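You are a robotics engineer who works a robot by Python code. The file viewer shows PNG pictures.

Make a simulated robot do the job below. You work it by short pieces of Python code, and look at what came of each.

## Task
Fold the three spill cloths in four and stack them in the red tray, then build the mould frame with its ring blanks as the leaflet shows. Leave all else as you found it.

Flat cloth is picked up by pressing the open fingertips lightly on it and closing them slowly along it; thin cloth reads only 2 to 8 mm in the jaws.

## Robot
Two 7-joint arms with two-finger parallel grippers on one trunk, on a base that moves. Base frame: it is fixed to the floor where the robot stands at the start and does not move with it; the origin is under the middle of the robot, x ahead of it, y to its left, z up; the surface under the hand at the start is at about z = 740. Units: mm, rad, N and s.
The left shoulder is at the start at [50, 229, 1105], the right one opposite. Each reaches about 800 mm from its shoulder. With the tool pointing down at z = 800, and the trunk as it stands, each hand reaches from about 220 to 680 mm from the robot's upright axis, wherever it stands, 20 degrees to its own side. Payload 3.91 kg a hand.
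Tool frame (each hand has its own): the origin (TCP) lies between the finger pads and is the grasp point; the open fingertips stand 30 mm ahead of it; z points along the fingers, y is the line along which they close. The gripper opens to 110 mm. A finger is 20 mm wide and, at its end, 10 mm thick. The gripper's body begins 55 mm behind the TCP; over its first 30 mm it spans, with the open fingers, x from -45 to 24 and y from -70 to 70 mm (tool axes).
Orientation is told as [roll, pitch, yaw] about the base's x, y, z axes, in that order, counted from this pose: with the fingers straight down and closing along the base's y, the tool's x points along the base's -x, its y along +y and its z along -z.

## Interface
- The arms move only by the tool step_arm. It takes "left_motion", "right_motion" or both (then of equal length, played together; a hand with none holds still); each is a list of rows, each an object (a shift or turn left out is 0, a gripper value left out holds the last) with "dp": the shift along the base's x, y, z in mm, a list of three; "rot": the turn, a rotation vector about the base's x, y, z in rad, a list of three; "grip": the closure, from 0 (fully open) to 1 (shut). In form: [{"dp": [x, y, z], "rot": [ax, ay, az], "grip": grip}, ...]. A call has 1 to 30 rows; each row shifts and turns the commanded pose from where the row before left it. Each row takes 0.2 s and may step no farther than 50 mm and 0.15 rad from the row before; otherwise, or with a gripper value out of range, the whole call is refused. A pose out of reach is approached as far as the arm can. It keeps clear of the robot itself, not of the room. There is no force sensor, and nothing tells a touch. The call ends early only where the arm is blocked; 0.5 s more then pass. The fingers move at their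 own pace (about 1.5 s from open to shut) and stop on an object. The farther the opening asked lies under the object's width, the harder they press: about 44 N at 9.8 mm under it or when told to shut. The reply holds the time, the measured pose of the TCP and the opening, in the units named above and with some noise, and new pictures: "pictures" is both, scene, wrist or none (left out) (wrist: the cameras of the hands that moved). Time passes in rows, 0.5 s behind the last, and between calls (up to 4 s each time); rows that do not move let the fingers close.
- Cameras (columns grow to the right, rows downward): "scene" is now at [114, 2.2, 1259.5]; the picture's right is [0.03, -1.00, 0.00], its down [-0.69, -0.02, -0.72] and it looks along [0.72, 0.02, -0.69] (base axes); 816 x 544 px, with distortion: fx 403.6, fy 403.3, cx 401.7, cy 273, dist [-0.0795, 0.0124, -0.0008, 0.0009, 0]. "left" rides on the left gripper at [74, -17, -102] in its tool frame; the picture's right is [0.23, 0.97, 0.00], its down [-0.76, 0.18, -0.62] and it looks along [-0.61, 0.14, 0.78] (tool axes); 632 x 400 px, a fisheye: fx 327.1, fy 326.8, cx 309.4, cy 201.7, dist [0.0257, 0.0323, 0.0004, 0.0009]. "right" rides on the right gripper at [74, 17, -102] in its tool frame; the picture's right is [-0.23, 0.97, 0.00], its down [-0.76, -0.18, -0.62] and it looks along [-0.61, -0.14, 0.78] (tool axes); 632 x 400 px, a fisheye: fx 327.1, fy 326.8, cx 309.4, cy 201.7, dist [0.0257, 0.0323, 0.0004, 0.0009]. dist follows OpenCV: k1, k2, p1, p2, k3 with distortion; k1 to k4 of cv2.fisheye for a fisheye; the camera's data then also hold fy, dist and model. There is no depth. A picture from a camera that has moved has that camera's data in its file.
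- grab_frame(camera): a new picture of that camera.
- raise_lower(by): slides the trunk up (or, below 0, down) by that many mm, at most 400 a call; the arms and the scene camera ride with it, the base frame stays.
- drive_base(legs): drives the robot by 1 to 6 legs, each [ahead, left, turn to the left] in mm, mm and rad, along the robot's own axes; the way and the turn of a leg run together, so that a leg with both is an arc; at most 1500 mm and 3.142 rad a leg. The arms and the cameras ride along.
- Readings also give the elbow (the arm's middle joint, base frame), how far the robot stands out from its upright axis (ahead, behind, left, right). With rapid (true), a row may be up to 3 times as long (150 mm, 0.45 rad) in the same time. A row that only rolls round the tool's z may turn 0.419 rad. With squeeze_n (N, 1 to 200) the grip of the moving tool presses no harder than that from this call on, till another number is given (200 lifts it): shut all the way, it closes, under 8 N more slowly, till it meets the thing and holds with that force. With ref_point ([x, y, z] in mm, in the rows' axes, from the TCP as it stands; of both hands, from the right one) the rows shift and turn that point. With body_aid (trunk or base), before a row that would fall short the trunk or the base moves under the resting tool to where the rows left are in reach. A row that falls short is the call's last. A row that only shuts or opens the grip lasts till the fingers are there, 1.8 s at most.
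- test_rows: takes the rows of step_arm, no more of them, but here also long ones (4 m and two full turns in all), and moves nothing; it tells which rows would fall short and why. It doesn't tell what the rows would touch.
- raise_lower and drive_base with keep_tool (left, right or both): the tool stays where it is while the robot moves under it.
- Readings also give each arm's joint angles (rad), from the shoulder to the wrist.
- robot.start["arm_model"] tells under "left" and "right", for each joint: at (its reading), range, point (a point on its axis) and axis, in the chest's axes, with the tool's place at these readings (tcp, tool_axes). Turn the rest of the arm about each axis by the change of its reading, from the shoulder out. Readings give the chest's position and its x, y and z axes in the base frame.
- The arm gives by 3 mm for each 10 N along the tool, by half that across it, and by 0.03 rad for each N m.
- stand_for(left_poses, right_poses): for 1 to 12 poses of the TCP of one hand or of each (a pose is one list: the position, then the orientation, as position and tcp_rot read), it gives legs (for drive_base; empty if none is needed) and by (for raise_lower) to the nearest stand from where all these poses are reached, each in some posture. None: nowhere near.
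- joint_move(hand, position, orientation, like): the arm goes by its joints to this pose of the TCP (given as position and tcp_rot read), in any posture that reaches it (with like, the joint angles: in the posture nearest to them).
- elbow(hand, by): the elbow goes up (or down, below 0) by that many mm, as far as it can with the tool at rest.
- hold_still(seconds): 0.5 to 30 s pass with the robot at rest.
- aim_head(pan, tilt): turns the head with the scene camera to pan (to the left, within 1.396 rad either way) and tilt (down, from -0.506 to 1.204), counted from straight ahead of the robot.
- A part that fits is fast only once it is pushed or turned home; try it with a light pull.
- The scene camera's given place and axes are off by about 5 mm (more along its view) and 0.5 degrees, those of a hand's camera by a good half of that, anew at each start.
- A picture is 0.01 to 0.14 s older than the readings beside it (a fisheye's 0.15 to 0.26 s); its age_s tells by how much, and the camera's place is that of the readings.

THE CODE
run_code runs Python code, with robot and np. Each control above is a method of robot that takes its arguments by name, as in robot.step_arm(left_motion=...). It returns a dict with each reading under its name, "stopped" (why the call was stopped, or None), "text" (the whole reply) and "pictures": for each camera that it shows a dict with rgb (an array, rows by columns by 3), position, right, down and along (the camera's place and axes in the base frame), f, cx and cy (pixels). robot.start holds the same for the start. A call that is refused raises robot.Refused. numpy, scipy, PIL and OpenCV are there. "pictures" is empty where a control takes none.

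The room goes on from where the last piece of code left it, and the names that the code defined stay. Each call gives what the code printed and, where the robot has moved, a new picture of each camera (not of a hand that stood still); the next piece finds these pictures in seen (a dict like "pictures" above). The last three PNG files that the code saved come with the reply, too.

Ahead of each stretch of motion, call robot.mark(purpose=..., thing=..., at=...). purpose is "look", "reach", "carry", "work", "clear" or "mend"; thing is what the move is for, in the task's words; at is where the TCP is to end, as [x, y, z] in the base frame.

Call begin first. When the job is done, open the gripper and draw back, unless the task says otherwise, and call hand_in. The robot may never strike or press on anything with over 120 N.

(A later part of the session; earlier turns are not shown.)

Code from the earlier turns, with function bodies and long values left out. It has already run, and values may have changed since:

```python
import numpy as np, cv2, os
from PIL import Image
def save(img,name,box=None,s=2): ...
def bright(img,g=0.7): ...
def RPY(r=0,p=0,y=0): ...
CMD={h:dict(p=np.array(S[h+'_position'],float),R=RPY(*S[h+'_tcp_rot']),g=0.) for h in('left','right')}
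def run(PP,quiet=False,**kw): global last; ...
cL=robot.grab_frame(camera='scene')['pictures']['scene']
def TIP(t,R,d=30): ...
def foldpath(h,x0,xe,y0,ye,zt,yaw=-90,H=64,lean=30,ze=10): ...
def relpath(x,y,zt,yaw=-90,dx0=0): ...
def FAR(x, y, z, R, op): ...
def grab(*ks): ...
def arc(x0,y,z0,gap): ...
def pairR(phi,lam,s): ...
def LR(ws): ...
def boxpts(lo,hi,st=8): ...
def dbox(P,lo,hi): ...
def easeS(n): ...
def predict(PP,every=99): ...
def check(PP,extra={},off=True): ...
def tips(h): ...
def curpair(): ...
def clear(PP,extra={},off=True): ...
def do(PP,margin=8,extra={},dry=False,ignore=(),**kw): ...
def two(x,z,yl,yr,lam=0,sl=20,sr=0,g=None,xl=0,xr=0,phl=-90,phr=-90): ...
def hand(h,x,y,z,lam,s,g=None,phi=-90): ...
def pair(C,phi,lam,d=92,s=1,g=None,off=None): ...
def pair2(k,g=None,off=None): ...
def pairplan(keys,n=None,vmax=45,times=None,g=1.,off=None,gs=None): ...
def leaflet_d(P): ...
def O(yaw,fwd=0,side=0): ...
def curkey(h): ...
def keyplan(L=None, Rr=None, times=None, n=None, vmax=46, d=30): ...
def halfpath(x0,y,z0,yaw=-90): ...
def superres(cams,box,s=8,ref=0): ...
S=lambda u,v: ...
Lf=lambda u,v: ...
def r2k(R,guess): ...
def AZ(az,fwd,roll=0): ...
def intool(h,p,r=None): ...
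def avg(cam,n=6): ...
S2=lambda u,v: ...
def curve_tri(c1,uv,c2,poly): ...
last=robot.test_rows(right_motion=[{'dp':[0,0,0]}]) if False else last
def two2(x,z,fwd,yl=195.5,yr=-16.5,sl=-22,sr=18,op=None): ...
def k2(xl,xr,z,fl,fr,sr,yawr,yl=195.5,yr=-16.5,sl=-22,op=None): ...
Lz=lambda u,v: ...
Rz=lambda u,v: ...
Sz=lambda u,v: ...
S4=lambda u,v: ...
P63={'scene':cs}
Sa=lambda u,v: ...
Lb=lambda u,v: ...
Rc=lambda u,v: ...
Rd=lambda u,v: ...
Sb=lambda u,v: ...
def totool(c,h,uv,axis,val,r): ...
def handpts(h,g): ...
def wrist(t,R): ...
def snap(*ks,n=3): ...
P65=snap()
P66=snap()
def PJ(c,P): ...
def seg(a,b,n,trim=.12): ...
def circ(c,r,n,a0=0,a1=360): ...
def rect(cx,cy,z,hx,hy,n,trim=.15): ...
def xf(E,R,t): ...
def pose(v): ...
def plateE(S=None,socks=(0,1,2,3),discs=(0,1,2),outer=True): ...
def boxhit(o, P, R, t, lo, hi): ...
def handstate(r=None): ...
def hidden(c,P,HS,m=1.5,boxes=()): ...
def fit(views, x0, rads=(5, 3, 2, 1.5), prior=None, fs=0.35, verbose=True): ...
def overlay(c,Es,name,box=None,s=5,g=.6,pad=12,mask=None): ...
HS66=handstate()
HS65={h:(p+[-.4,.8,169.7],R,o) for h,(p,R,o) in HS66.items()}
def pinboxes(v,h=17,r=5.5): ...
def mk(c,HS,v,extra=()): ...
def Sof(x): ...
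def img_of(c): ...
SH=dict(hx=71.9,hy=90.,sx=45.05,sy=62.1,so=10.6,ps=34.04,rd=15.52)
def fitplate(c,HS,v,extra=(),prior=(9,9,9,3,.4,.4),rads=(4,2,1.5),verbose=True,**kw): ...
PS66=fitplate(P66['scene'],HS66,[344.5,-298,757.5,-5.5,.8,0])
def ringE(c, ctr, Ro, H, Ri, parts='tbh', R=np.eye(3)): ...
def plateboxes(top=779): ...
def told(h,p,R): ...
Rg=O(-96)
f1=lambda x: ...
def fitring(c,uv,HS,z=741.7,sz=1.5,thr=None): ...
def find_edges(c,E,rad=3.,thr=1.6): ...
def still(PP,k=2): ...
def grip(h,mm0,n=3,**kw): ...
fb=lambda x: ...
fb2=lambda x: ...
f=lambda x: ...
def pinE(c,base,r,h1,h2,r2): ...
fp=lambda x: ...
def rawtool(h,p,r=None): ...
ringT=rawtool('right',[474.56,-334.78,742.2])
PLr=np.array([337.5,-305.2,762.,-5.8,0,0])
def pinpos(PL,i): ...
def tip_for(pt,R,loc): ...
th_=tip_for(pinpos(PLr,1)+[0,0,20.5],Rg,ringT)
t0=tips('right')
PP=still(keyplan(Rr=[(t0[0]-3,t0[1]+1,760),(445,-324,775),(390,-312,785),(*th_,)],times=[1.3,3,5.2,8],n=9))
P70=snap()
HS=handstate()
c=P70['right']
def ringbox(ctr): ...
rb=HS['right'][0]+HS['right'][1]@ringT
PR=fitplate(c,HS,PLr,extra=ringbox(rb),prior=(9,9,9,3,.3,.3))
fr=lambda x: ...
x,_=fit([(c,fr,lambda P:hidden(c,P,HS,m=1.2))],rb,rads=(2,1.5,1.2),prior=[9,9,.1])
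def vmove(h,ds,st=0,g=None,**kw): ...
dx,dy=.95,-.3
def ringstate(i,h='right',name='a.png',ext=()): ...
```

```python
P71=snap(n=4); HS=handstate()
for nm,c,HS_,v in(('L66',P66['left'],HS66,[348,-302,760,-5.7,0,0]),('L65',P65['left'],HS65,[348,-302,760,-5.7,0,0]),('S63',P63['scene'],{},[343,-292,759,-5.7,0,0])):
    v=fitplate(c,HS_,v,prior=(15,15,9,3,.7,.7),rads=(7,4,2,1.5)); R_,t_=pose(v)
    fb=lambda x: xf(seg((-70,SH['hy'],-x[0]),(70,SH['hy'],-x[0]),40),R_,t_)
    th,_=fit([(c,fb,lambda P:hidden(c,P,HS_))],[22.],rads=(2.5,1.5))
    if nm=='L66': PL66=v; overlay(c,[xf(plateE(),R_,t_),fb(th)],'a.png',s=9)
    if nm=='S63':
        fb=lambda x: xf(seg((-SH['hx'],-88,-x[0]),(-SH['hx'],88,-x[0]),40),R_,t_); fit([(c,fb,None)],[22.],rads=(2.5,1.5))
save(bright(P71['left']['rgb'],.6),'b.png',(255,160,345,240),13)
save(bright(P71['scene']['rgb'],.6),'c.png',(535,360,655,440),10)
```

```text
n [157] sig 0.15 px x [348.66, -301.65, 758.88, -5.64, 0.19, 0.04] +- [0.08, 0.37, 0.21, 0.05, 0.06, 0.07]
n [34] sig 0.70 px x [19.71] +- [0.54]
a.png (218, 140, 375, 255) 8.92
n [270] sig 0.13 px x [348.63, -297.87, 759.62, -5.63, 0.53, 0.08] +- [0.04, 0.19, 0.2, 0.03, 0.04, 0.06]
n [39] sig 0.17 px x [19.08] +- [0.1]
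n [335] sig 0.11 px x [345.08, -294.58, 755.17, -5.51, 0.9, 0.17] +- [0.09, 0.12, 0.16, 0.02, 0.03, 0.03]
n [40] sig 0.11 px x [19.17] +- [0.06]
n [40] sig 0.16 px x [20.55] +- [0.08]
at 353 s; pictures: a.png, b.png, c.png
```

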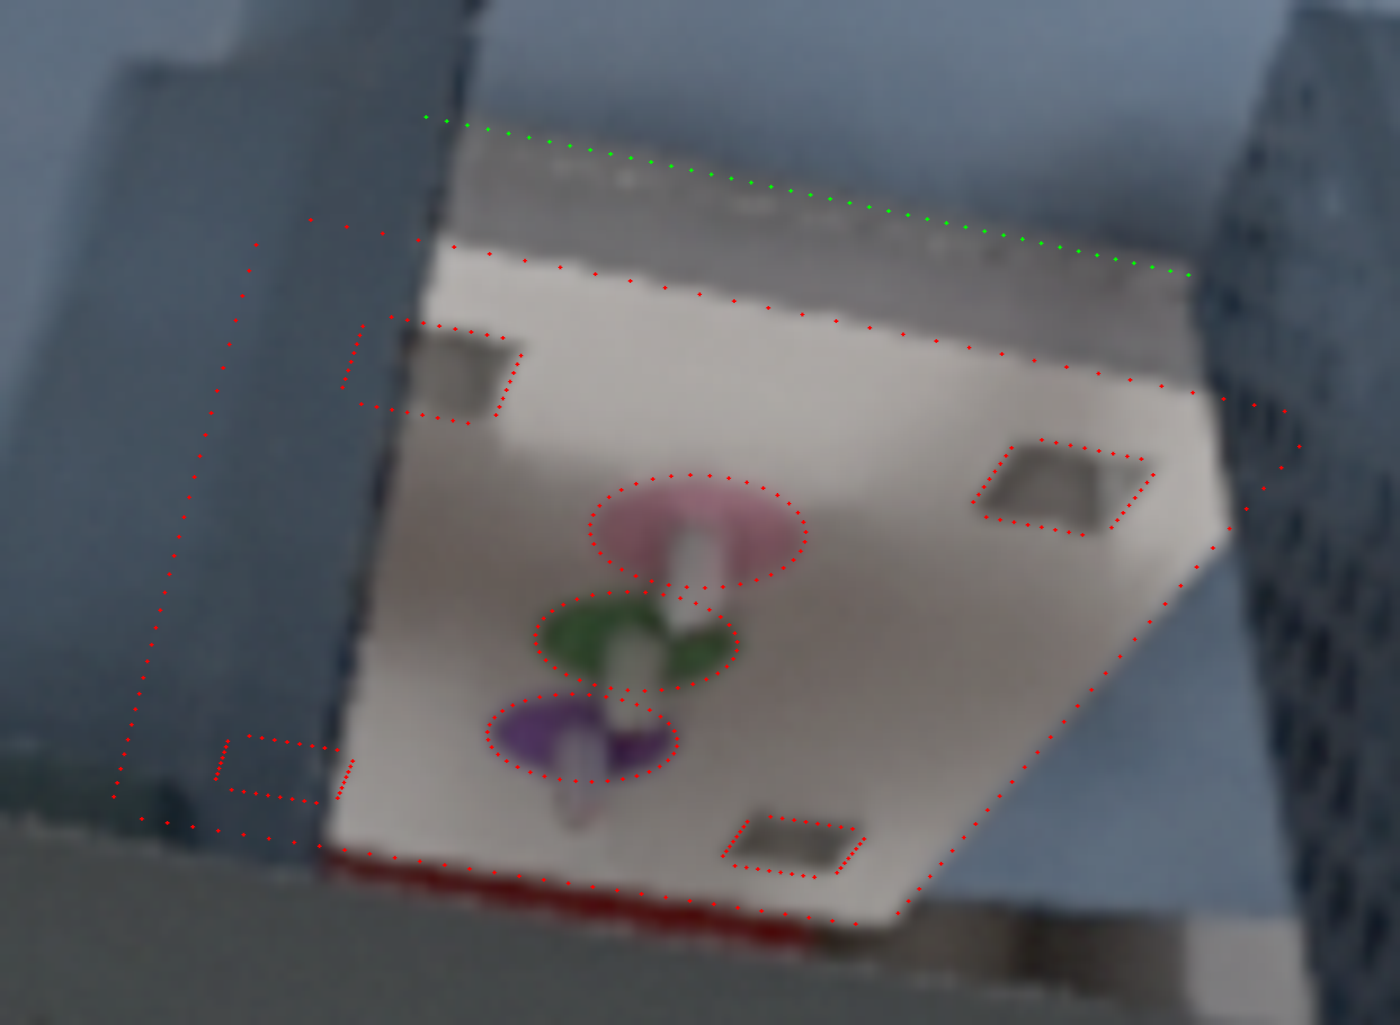

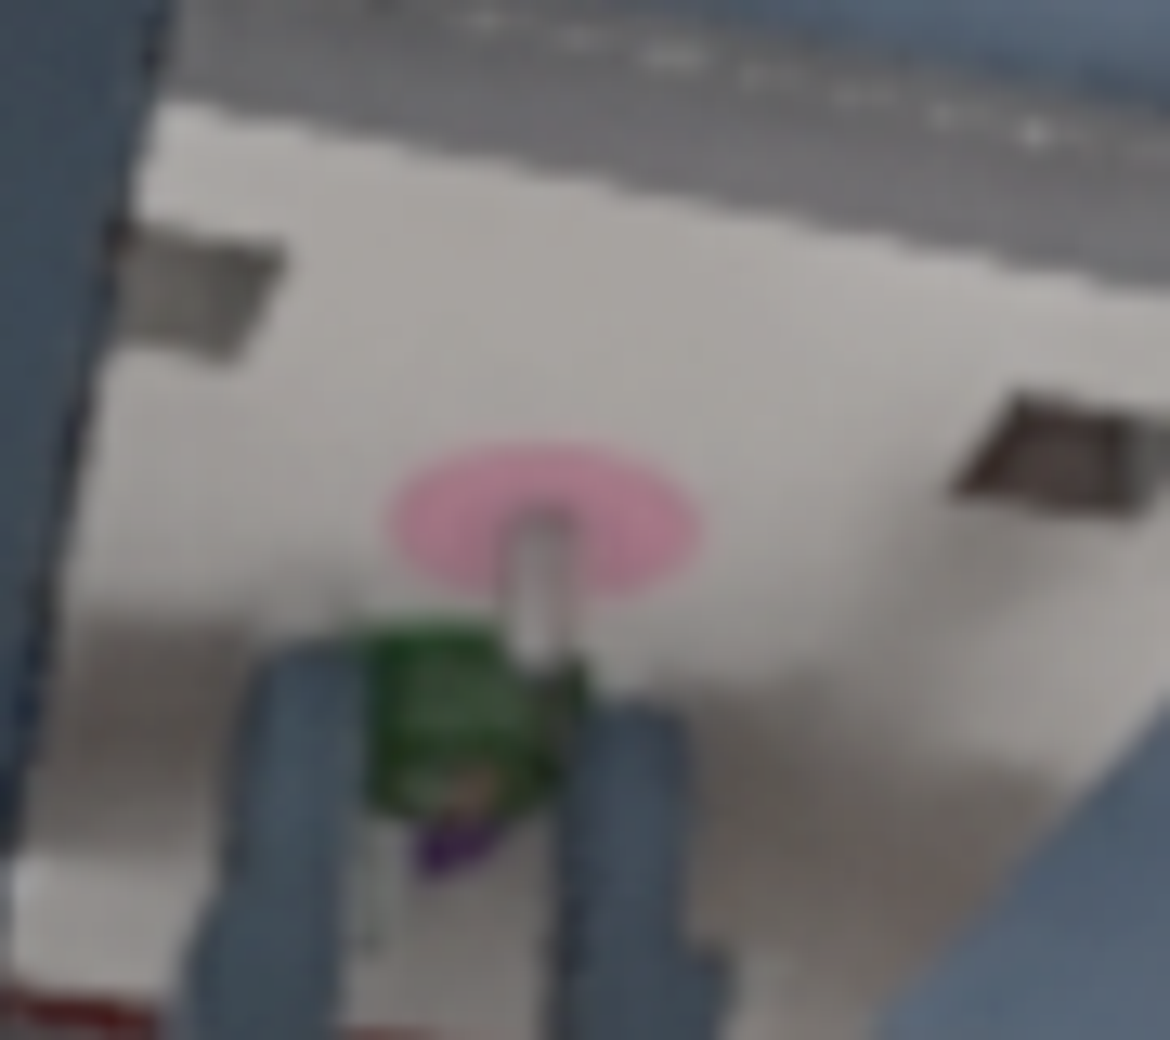

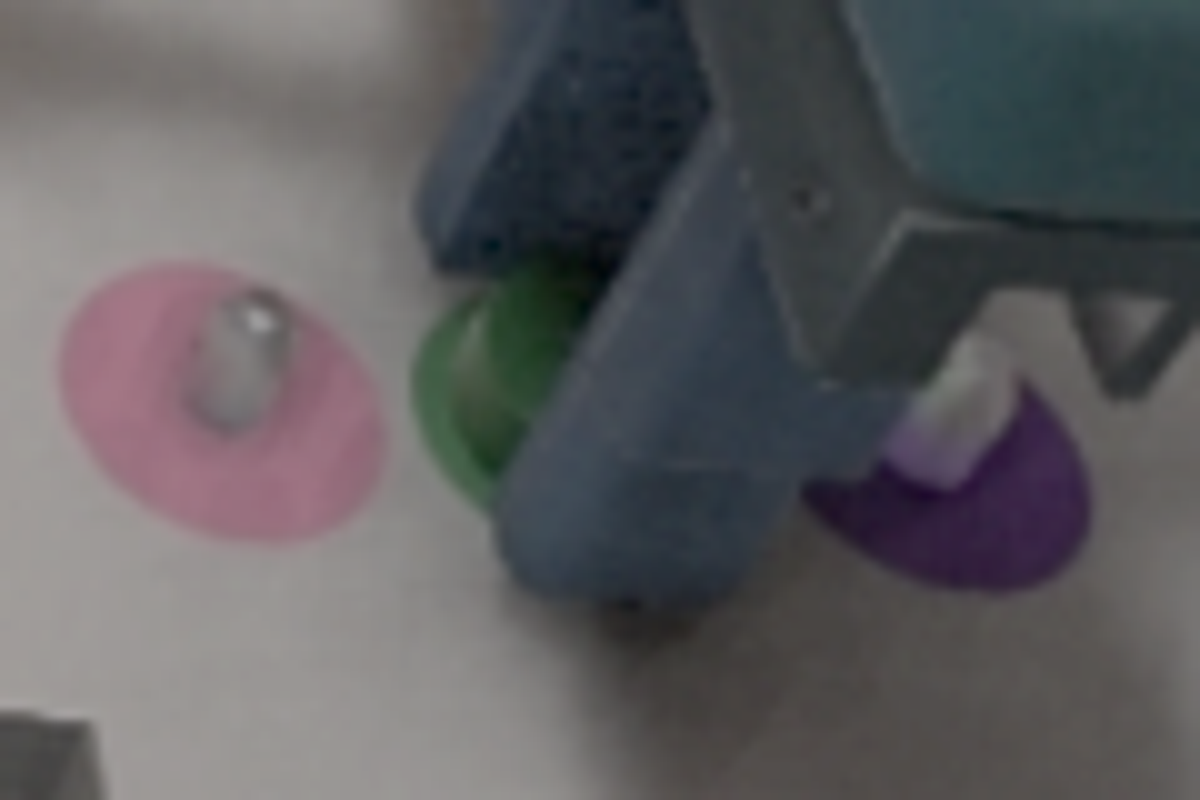

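```python
cl,cr,cs=P71['left'],P71['right'],P71['scene']
rb=HS['right'][0]+HS['right'][1]@ringT
vR=fitplate(cr,HS,PLr,extra=ringbox(rb),prior=(9,9,9,3,.3,.3))
vL=fitplate(cl,{'left':HS['left']},PL66,prior=(2,2,2,.5,.3,.3),rads=(1.5,1.5),discs=(0,),socks=(0,2))
vS=fitplate(cs,HS,PS66,prior=(2,2,2,.5,.3,.3),rads=(1.5,1.5),discs=(0,))
def relring(c,v,rel,parts='tnbh',Ro=12.1,H=10.2):
    R_,t_=pose(v); return ringE(c,R_@np.array(rel,float)+t_,Ro,H,4.5,parts,R=R_)
ims=[]
for c,v,box in((cl,vL,(270,190,310,232)),(cs,vS,(567,375,607,417)),(cr,vR,(272,118,342,192))):
    im=overlay(c,[relring(c,v,(0,0,0)),relring(c,v,(0.7,1.8,4.45))],None,box=box,s=760/(box[3]-box[1])); ims.append(im[:758])
Image.fromarray(np.concatenate(ims[:2],1)).save('a.png'); Image.fromarray(ims[2]).save('b.png')
```

```text
n [160] sig 0.19 px x [337.47, -305.48, 761.75, -5.71, -0.01, 0.24] +- [0.02, 0.02, 0.04, 0.02, 0.05, 0.05]
n [111] sig 0.14 px x [348.98, -301.38, 759.3, -5.73, 0.08, 0.06] +- [0.11, 0.38, 0.23, 0.07, 0.08, 0.06]
n [214] sig 0.14 px x [344.25, -297.61, 757.87, -5.52, 0.86, 0.15] +- [0.06, 0.05, 0.09, 0.02, 0.04, 0.04]
at 353 s; pictures: a.png, b.png
```

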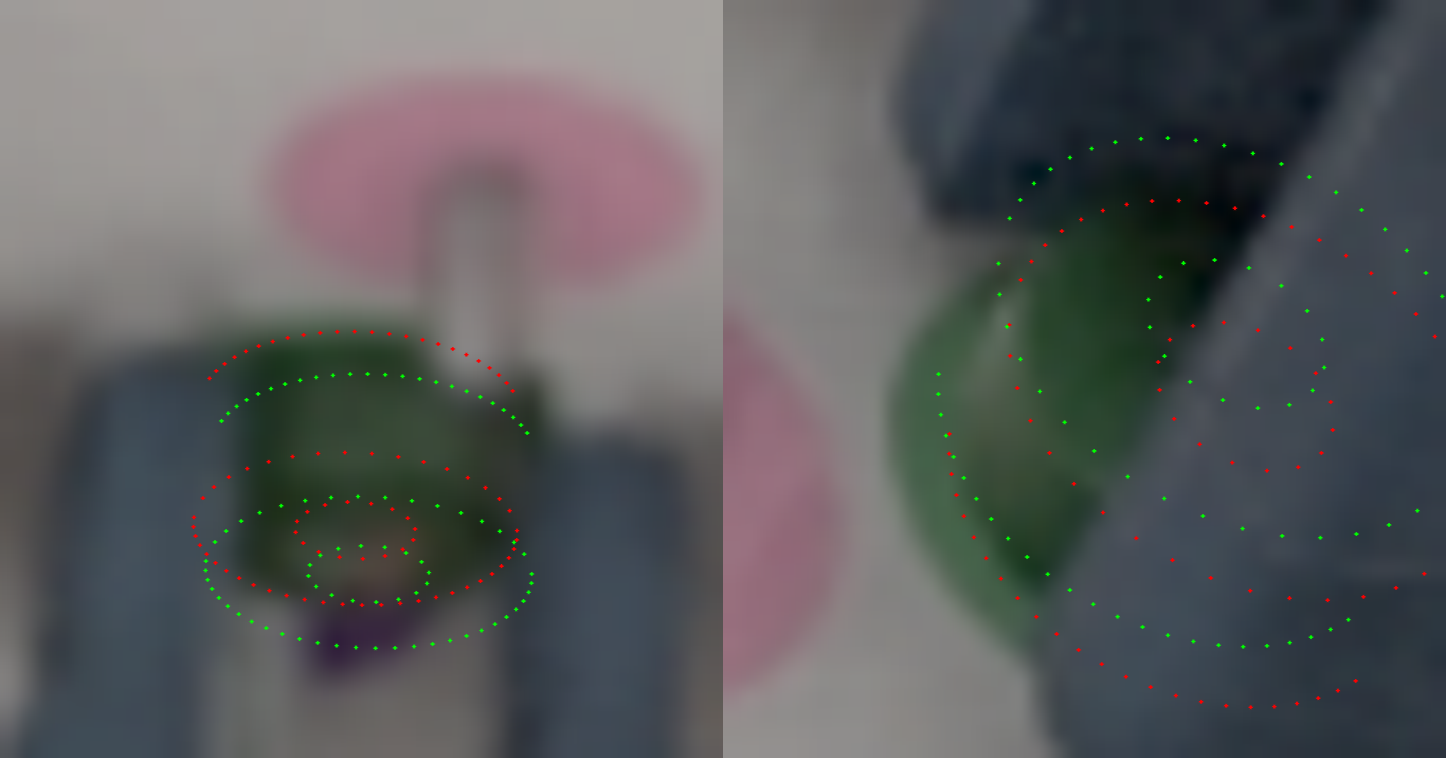

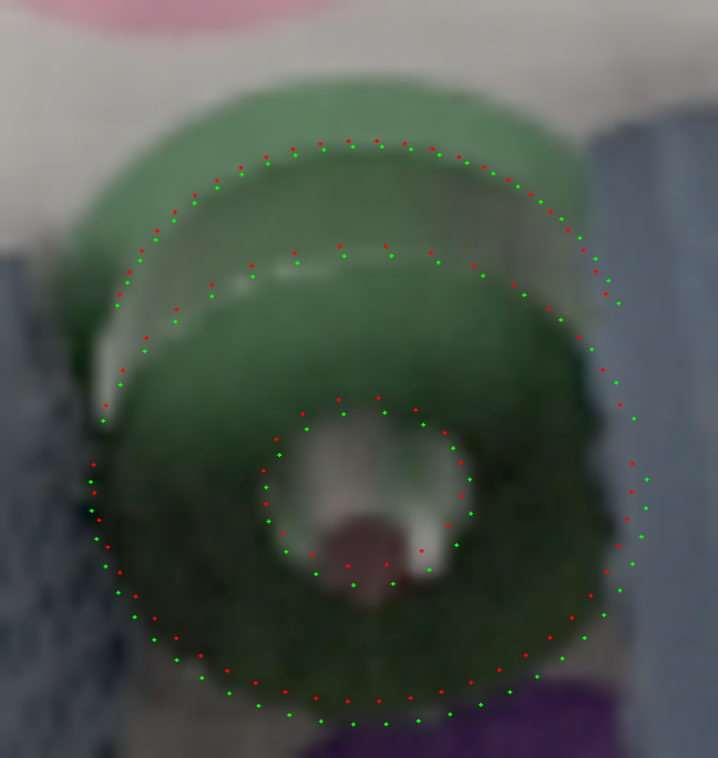

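```python
r=vmove('right',[(0,.2,-2),(0,.2,-4.2)],st=2)
ringstate(1);
```

```text
right p [ 340.3 -300.5  797.5] err [-0.2  0.3 12.3] rerr(deg) [-0.3 -0.4 -0.2] open 23.8 elbow [254.1, -588.1, 993.9] q [1.895, 0.963, -1.719, 2.323, -1.36, 1.536, -0.117]
chest [17.8, -115.8, 935.2] stopped None t 353.8
n [160] sig 0.19 px x [337.41, -305.47, 761.83, -5.73, 0.02, 0.26] +- [0.02, 0.02, 0.04, 0.02, 0.04, 0.04]
ring-pin (model) [0.99, 1.62, 4.28] (fit) [0.87, 1.75, 4.36]
a.png (230, 50, 400, 240) 6
at 354 s; pictures: scene, a.png
```

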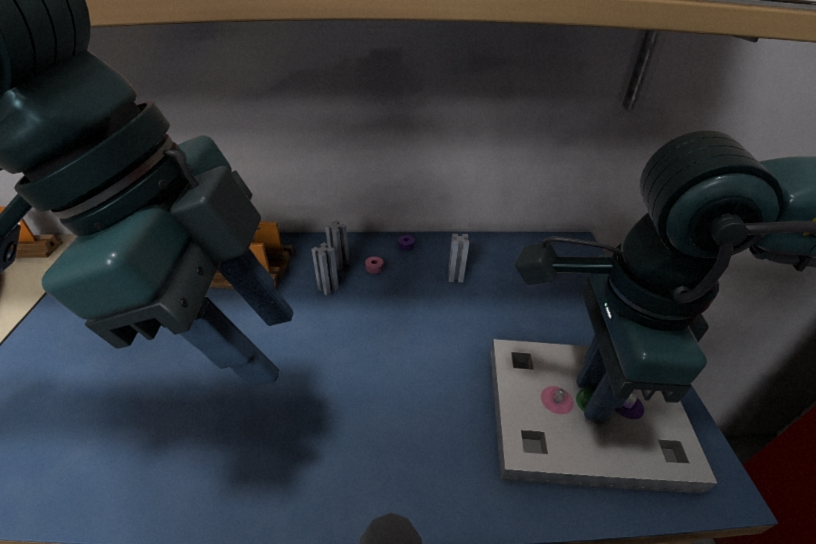

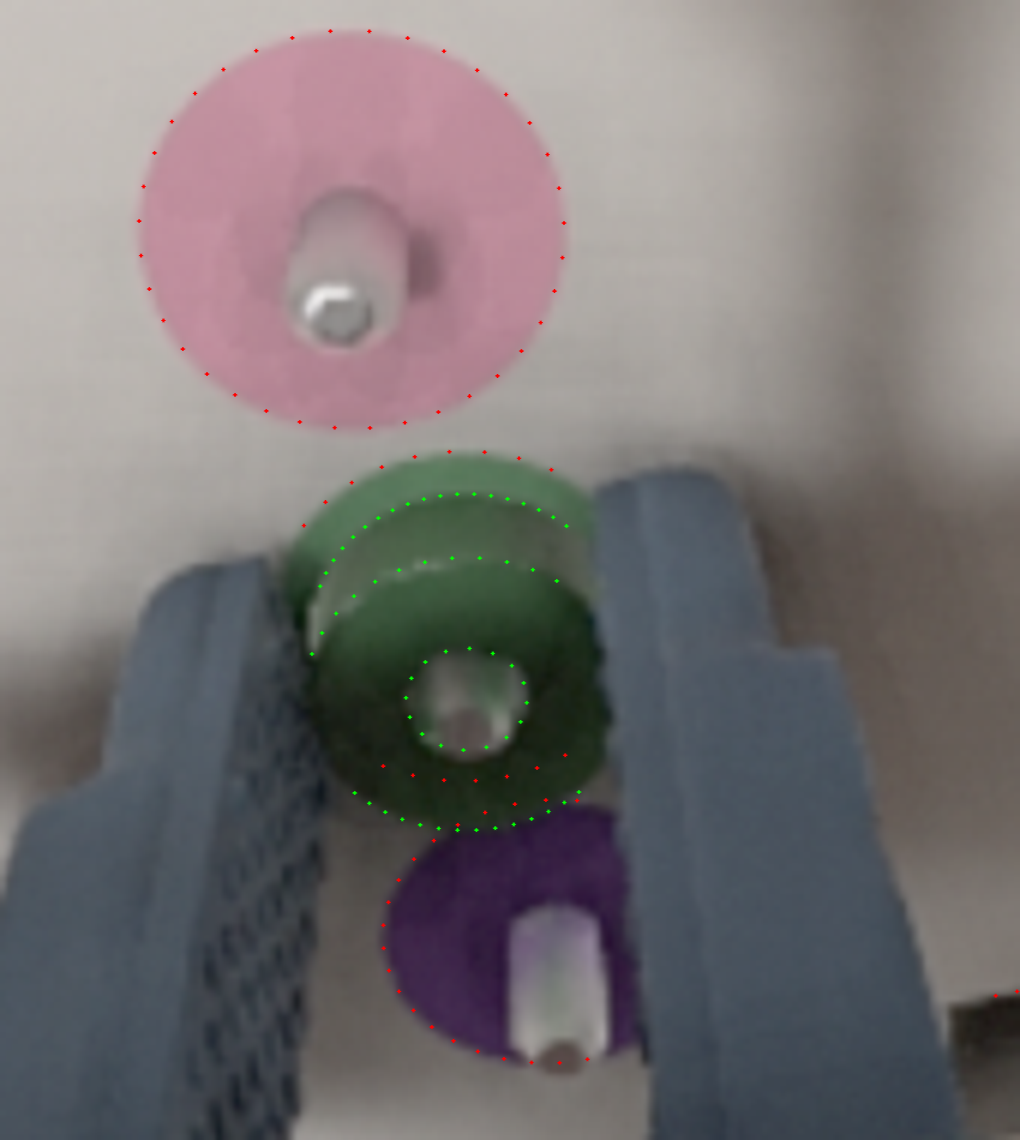

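```python
import inspect
Pa=snap(n=4)
robot.mark(purpose='work',thing='green ring blank',at=[340.5,-300.8,800])
r=vmove('right',[(0,0,5),(0,0,10),(0,0,13),(0,0,14.5),(0,0,15)],st=2)
Pb=snap(n=4)
def pair(Ps,k,box,s,name,g=.6):
    ims=[np.array(Image.fromarray(bright(P[k]['rgb'],g)).crop(box).resize((int((box[2]-box[0])*s),int((box[3]-box[1])*s)),Image.BICUBIC)) for P in Ps]
    Image.fromarray(np.concatenate(ims,1)).save(name)
pair([Pa,Pb],'right',(230,50,400,240),4,'a.png')
uv=PJ(Pb['left'],np.array([[348.7,-301.6,765.]]))[0]; print(uv)
pair([Pa,Pb],'left',(int(uv[0])-35,int(uv[1])-35,int(uv[0])+35,int(uv[1])+35),10,'b.png')
uv=PJ(Pb['scene'],np.array([[344.3,-297.6,765.]]))[0]; print(uv)
pair([Pa,Pb],'scene',(int(uv[0])-35,int(uv[1])-35,int(uv[0])+35,int(uv[1])+35),10,'c.png')
```

```text
right p [ 340.2 -300.4  800.1] err [-0.3  0.4 -0.1] rerr(deg) [-0.1  0.  -0.1] open 23.8 elbow [254.1, -587.9, 995.0] q [1.899, 0.965, -1.71, 2.323, -1.346, 1.543, -0.12]
chest [19.3, -116.1, 935.0] stopped None t 355.3
[288.7 215.7]
[594.4 398.4]
at 355 s; pictures: scene, a.png, b.png, c.png
```

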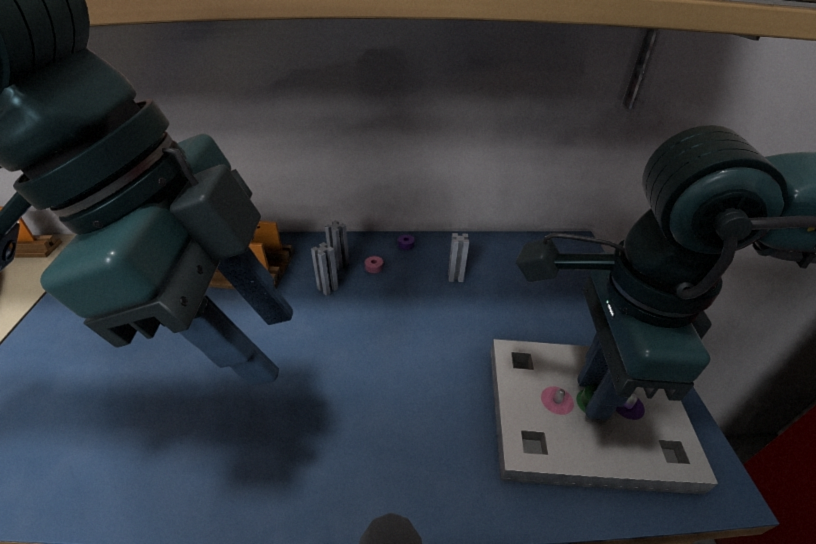

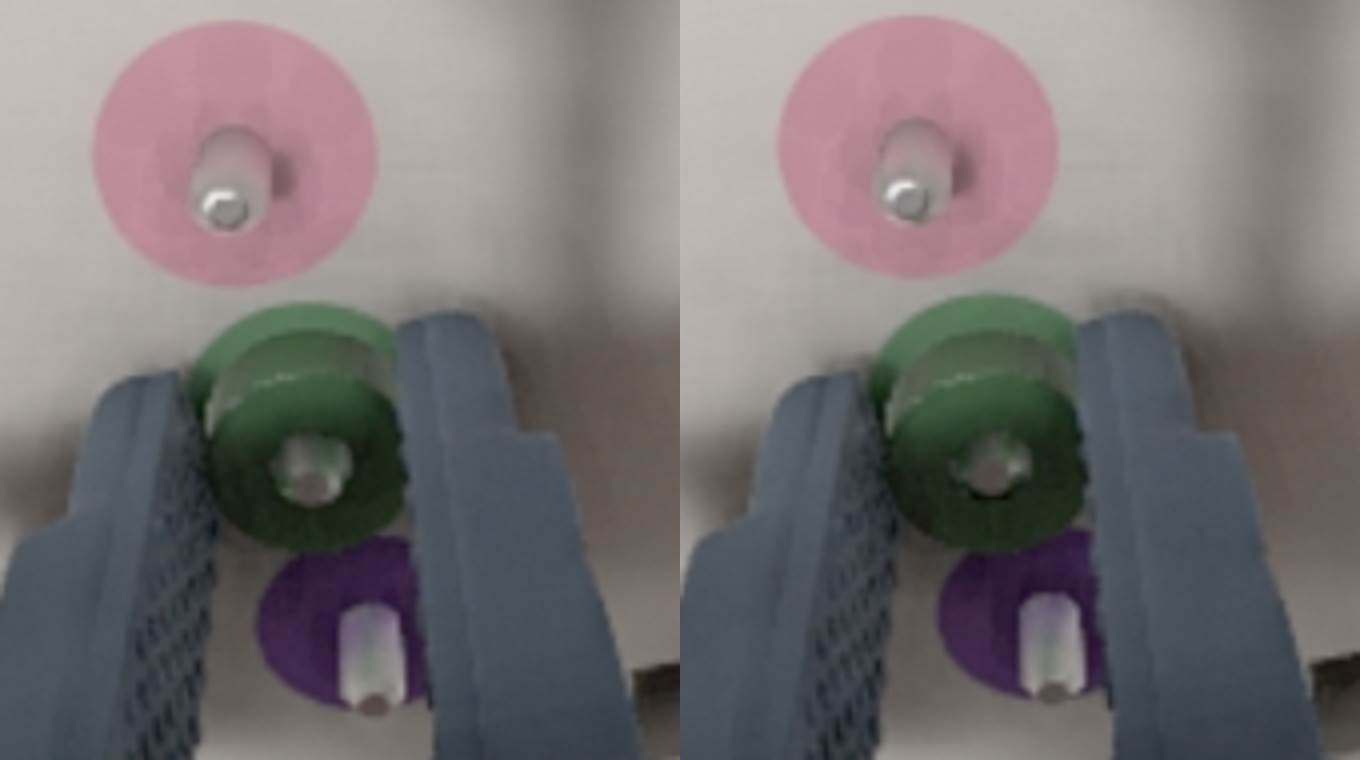

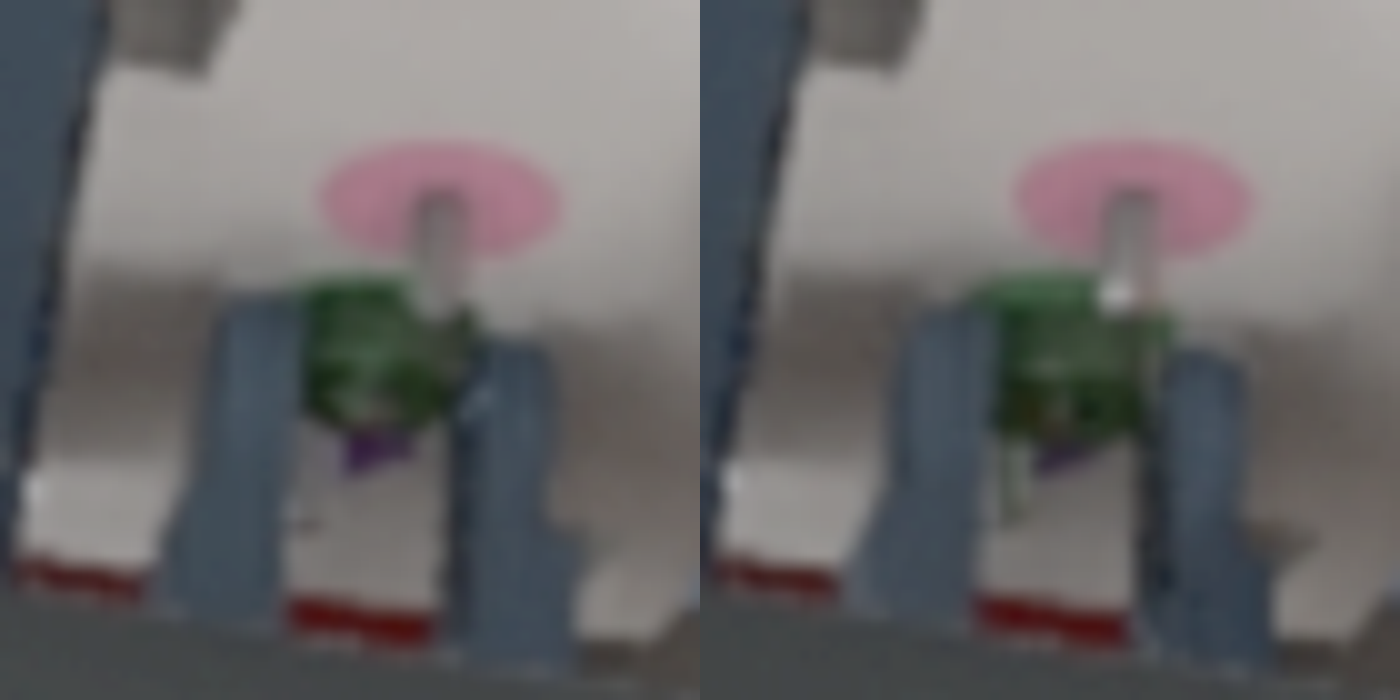

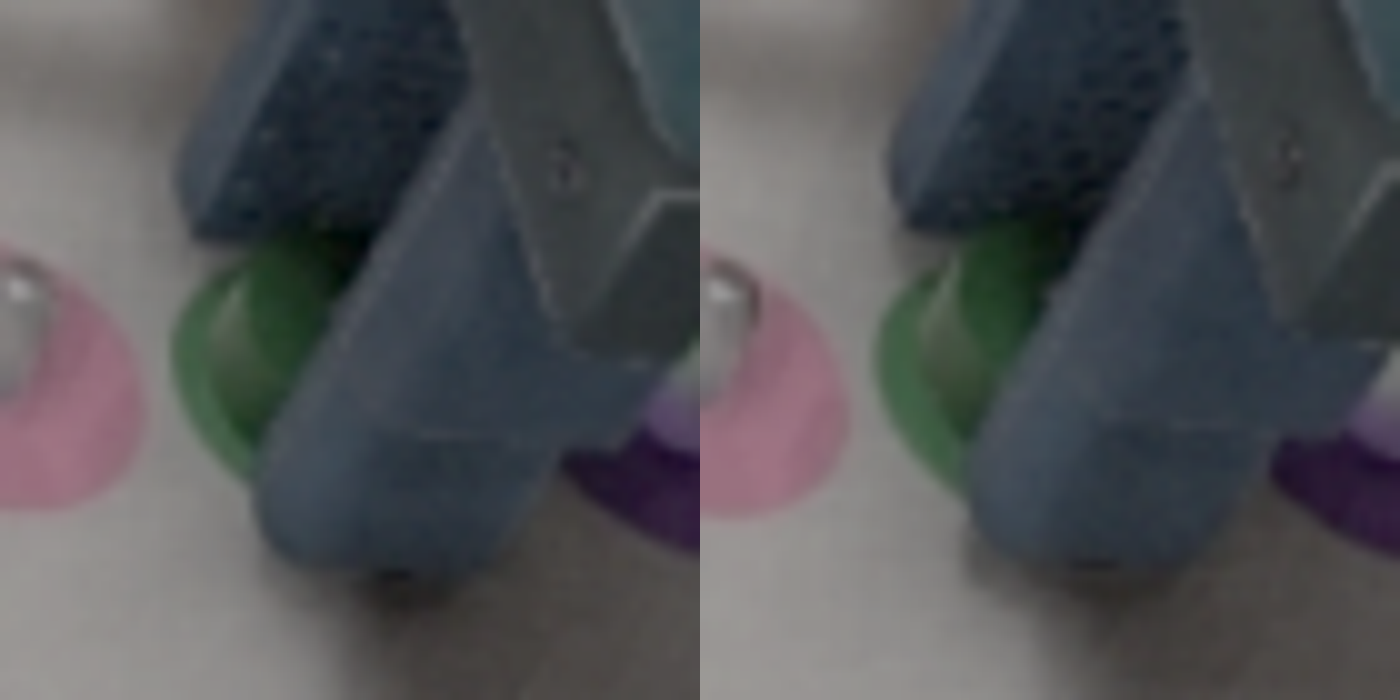

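```python
th=[]
keys=[]
for i in range(0,72):
    P_=globals().get('P%d'%i)
    if P_ and 'scene' in P_:
        im=cv2.resize(bright(np.asarray(P_['scene']['rgb']).astype(np.uint8),.7),(204,136),interpolation=cv2.INTER_AREA).copy()
        cv2.putText(im,str(i),(3,16),0,.6,(255,255,0),2); th.append(im); keys.append(i)
for nme in ['c1','c2','c3','cL','c0']:
    im=cv2.resize(bright(np.asarray(globals()[nme]['rgb']).astype(np.uint8),.7),(204,136),interpolation=cv2.INTER_AREA).copy()
    cv2.putText(im,nme,(3,16),0,.6,(255,255,0),2); th.append(im)
while len(th)%8: th.append(np.zeros_like(th[0]))
Image.fromarray(np.concatenate([np.concatenate(th[i:i+8],1) for i in range(0,len(th),8)],0)).save('a.png'); print(keys)
```

```text
[0, 1, 2, 3, 4, 5, 6, 8, 9, 10, 11, 12, 13, 14, 15, 16, 17, 19, 20, 21, 22, 23, 24, 25, 26, 27, 28, 29, 30, 31, 32, 33, 34, 35, 38, 39, 40, 41, 42, 43, 44, 45, 46, 47, 48, 49, 50, 51, 52, 53, 54, 55, 56, 57, 58, 59, 60, 61, 62, 63, 64, 65, 66, 67, 68, 70, 71]
at 355 s; pictures: a.png
```

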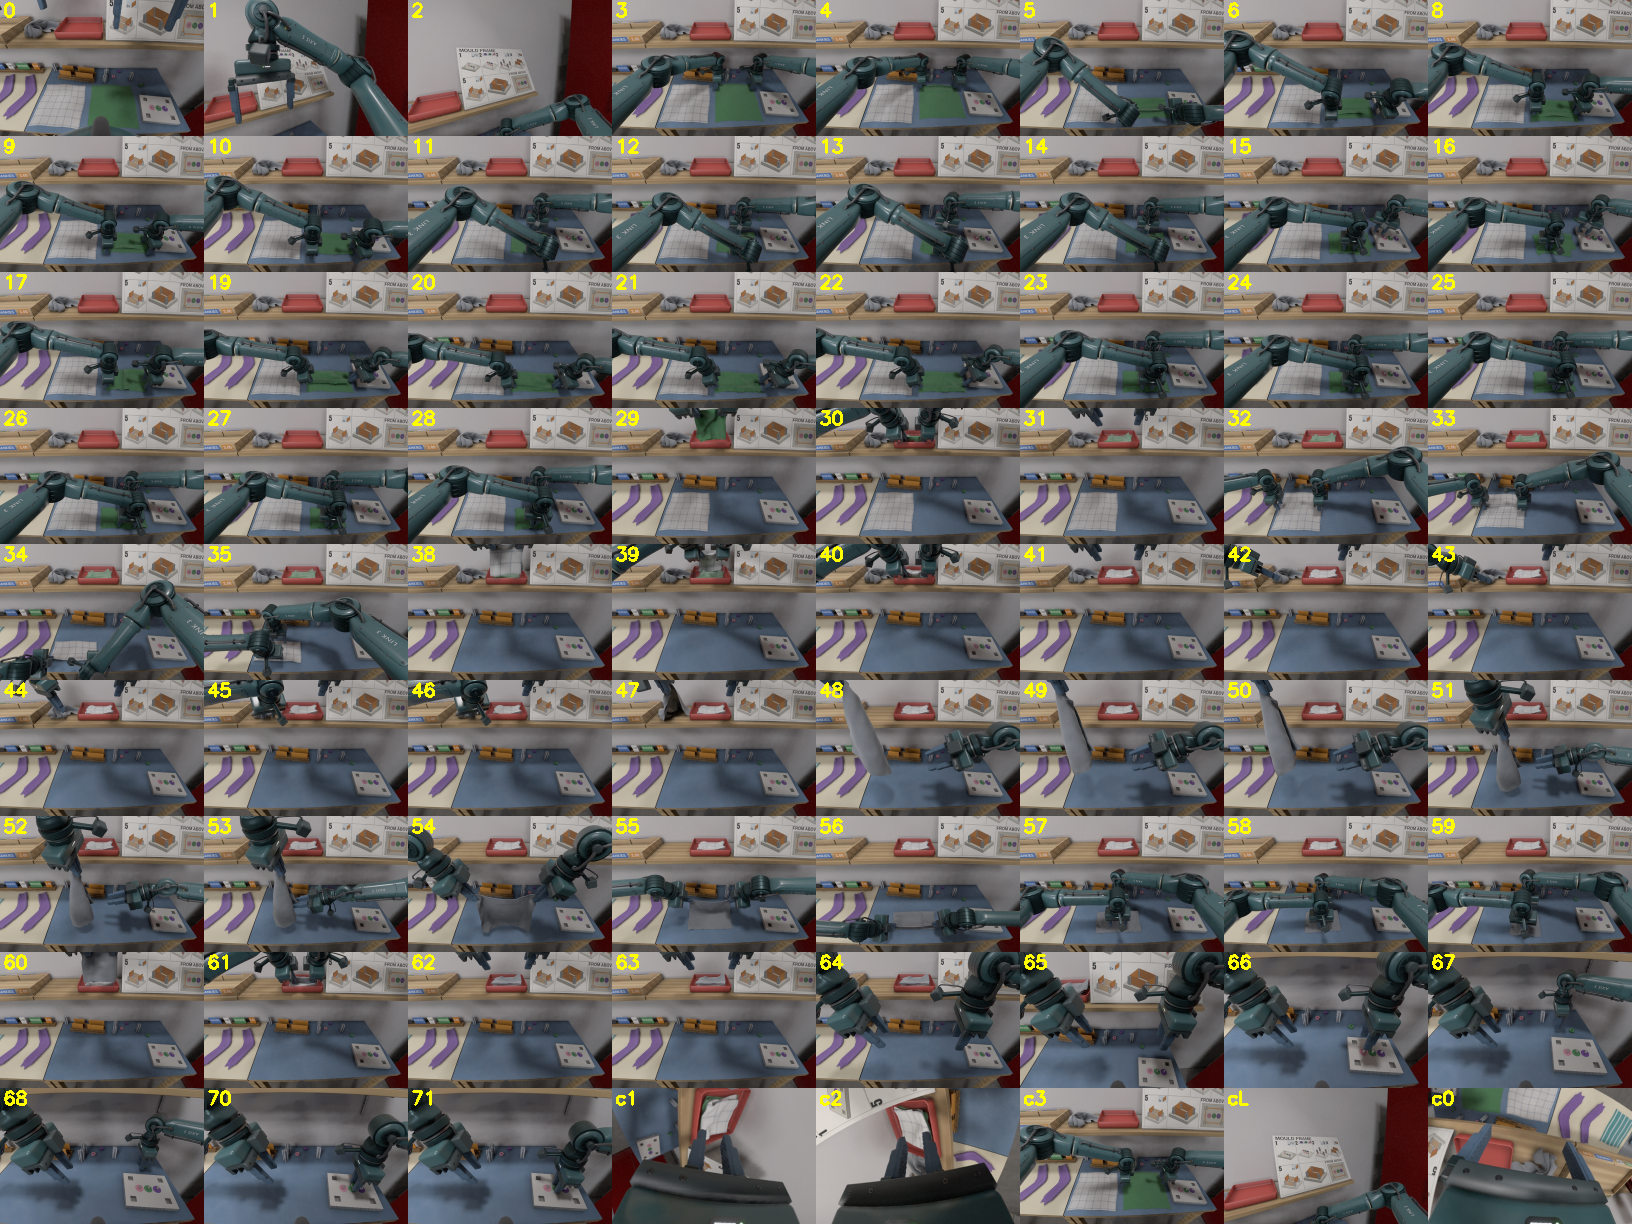

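```python
im=Image.fromarray(bright(np.asarray(cL['rgb']).astype(np.uint8),.8)).crop((180,170,560,440)).resize((1520,1080),Image.LANCZOS); im.save('a.png')
im=Image.fromarray(bright(np.asarray(P63['scene']['rgb']).astype(np.uint8),.8)).crop((470,10,816,190)).resize((346*4,180*4),Image.LANCZOS); im.save('b.png')
```

```text
at 355 s; pictures: a.png, b.png
```

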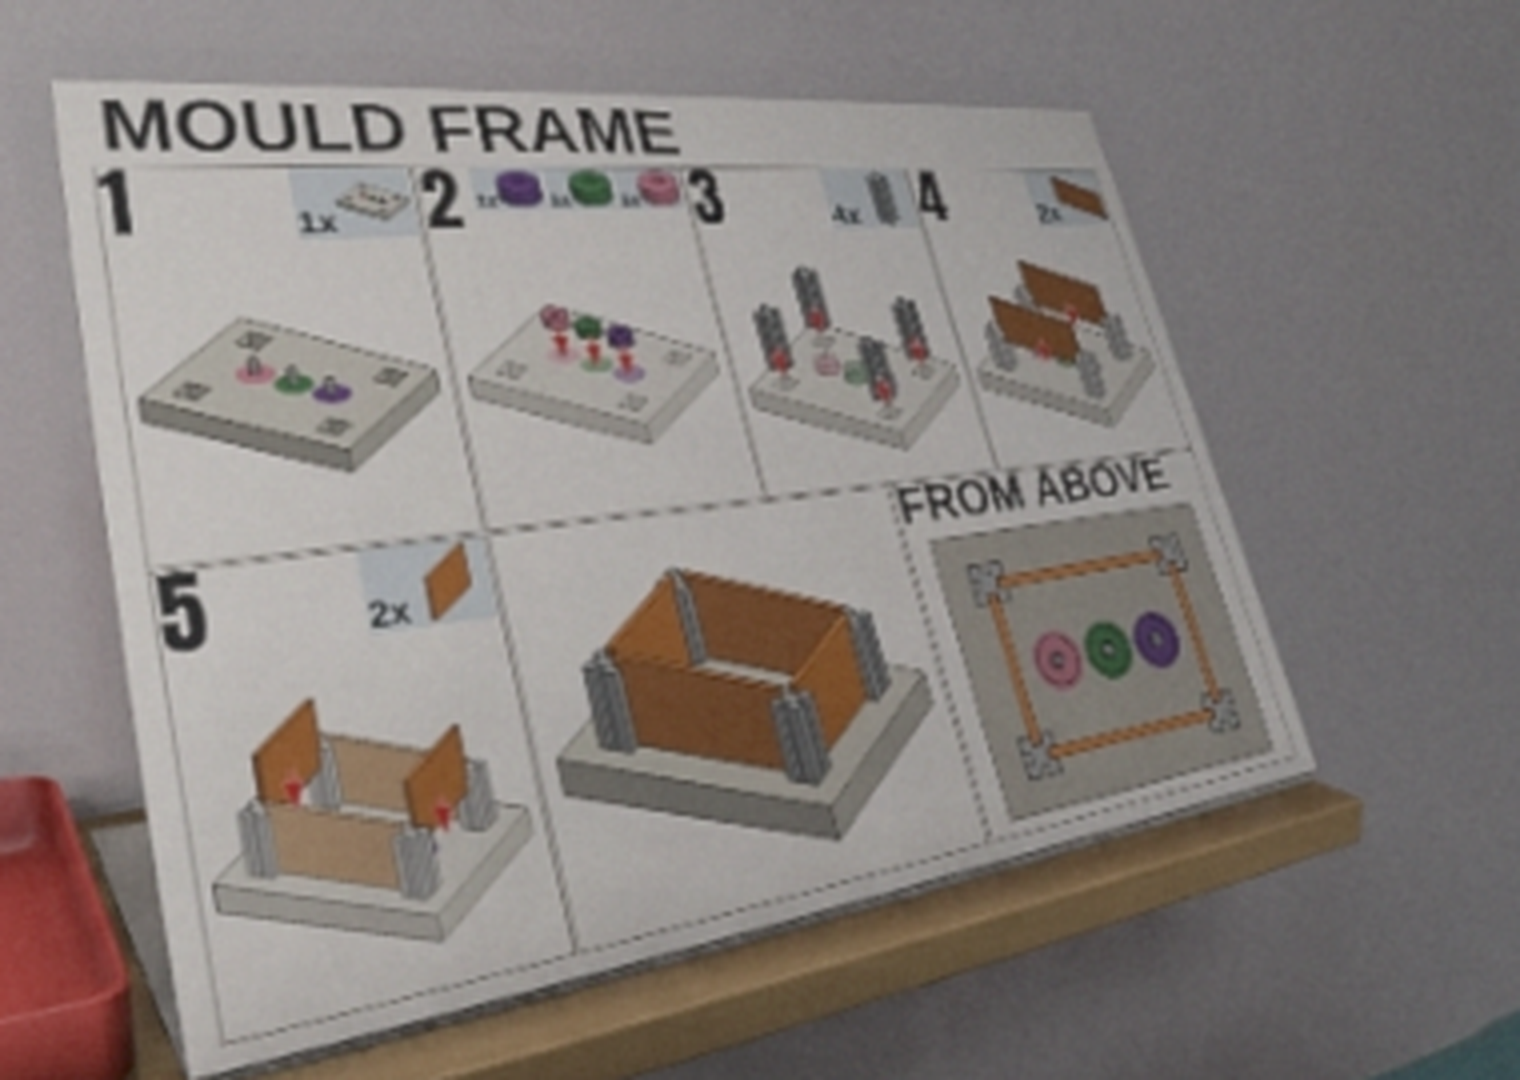

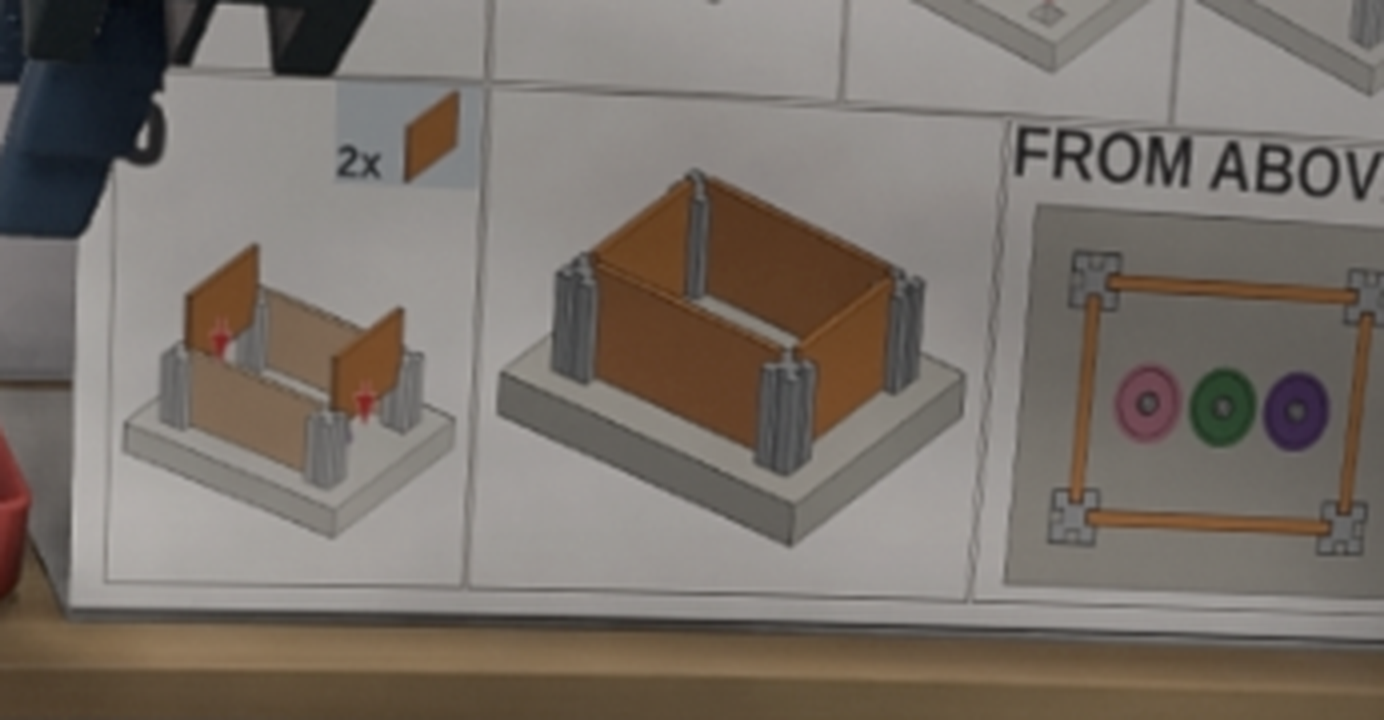

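```python
robot.mark(purpose='work',thing='green ring blank',at=[340.5,-300.8,797.5])
z0=CMD['right']['p'][2]
r=vmove('right',[(0,0,z-z0) for z in (806,813,815,812,805,798,791,785,781.5)],st=2)
Pc=snap('right',n=3)
z0=CMD['right']['p'][2]
r=vmove('right',[(0,0,z-z0) for z in (788,794,798,799.3)],st=2)
Pd=snap('right',n=3)
pair([Pc,Pd],'right',(230,50,400,240),4,'a.png')
```

```text
right p [ 340.  -300.   795.6] err [-0.5  0.8 14.1] rerr(deg) [-0.3 -0.4 -0.3] open 23.8 elbow [254.9, -587.0, 994.0] q [1.899, 0.962, -1.731, 2.327, -1.365, 1.529, -0.113]
chest [17.7, -115.5, 935.2] stopped None t 357.6
right p [ 340.1 -300.2  798.9] err [-0.4  0.6 -0.4] rerr(deg) [-0.1  0.  -0.1] open 23.8 elbow [254.1, -588.1, 995.2] q [1.904, 0.963, -1.719, 2.323, -1.347, 1.538, -0.119]
chest [19.1, -116.3, 935.0] stopped None t 358.9
at 359 s; pictures: scene, a.png
```

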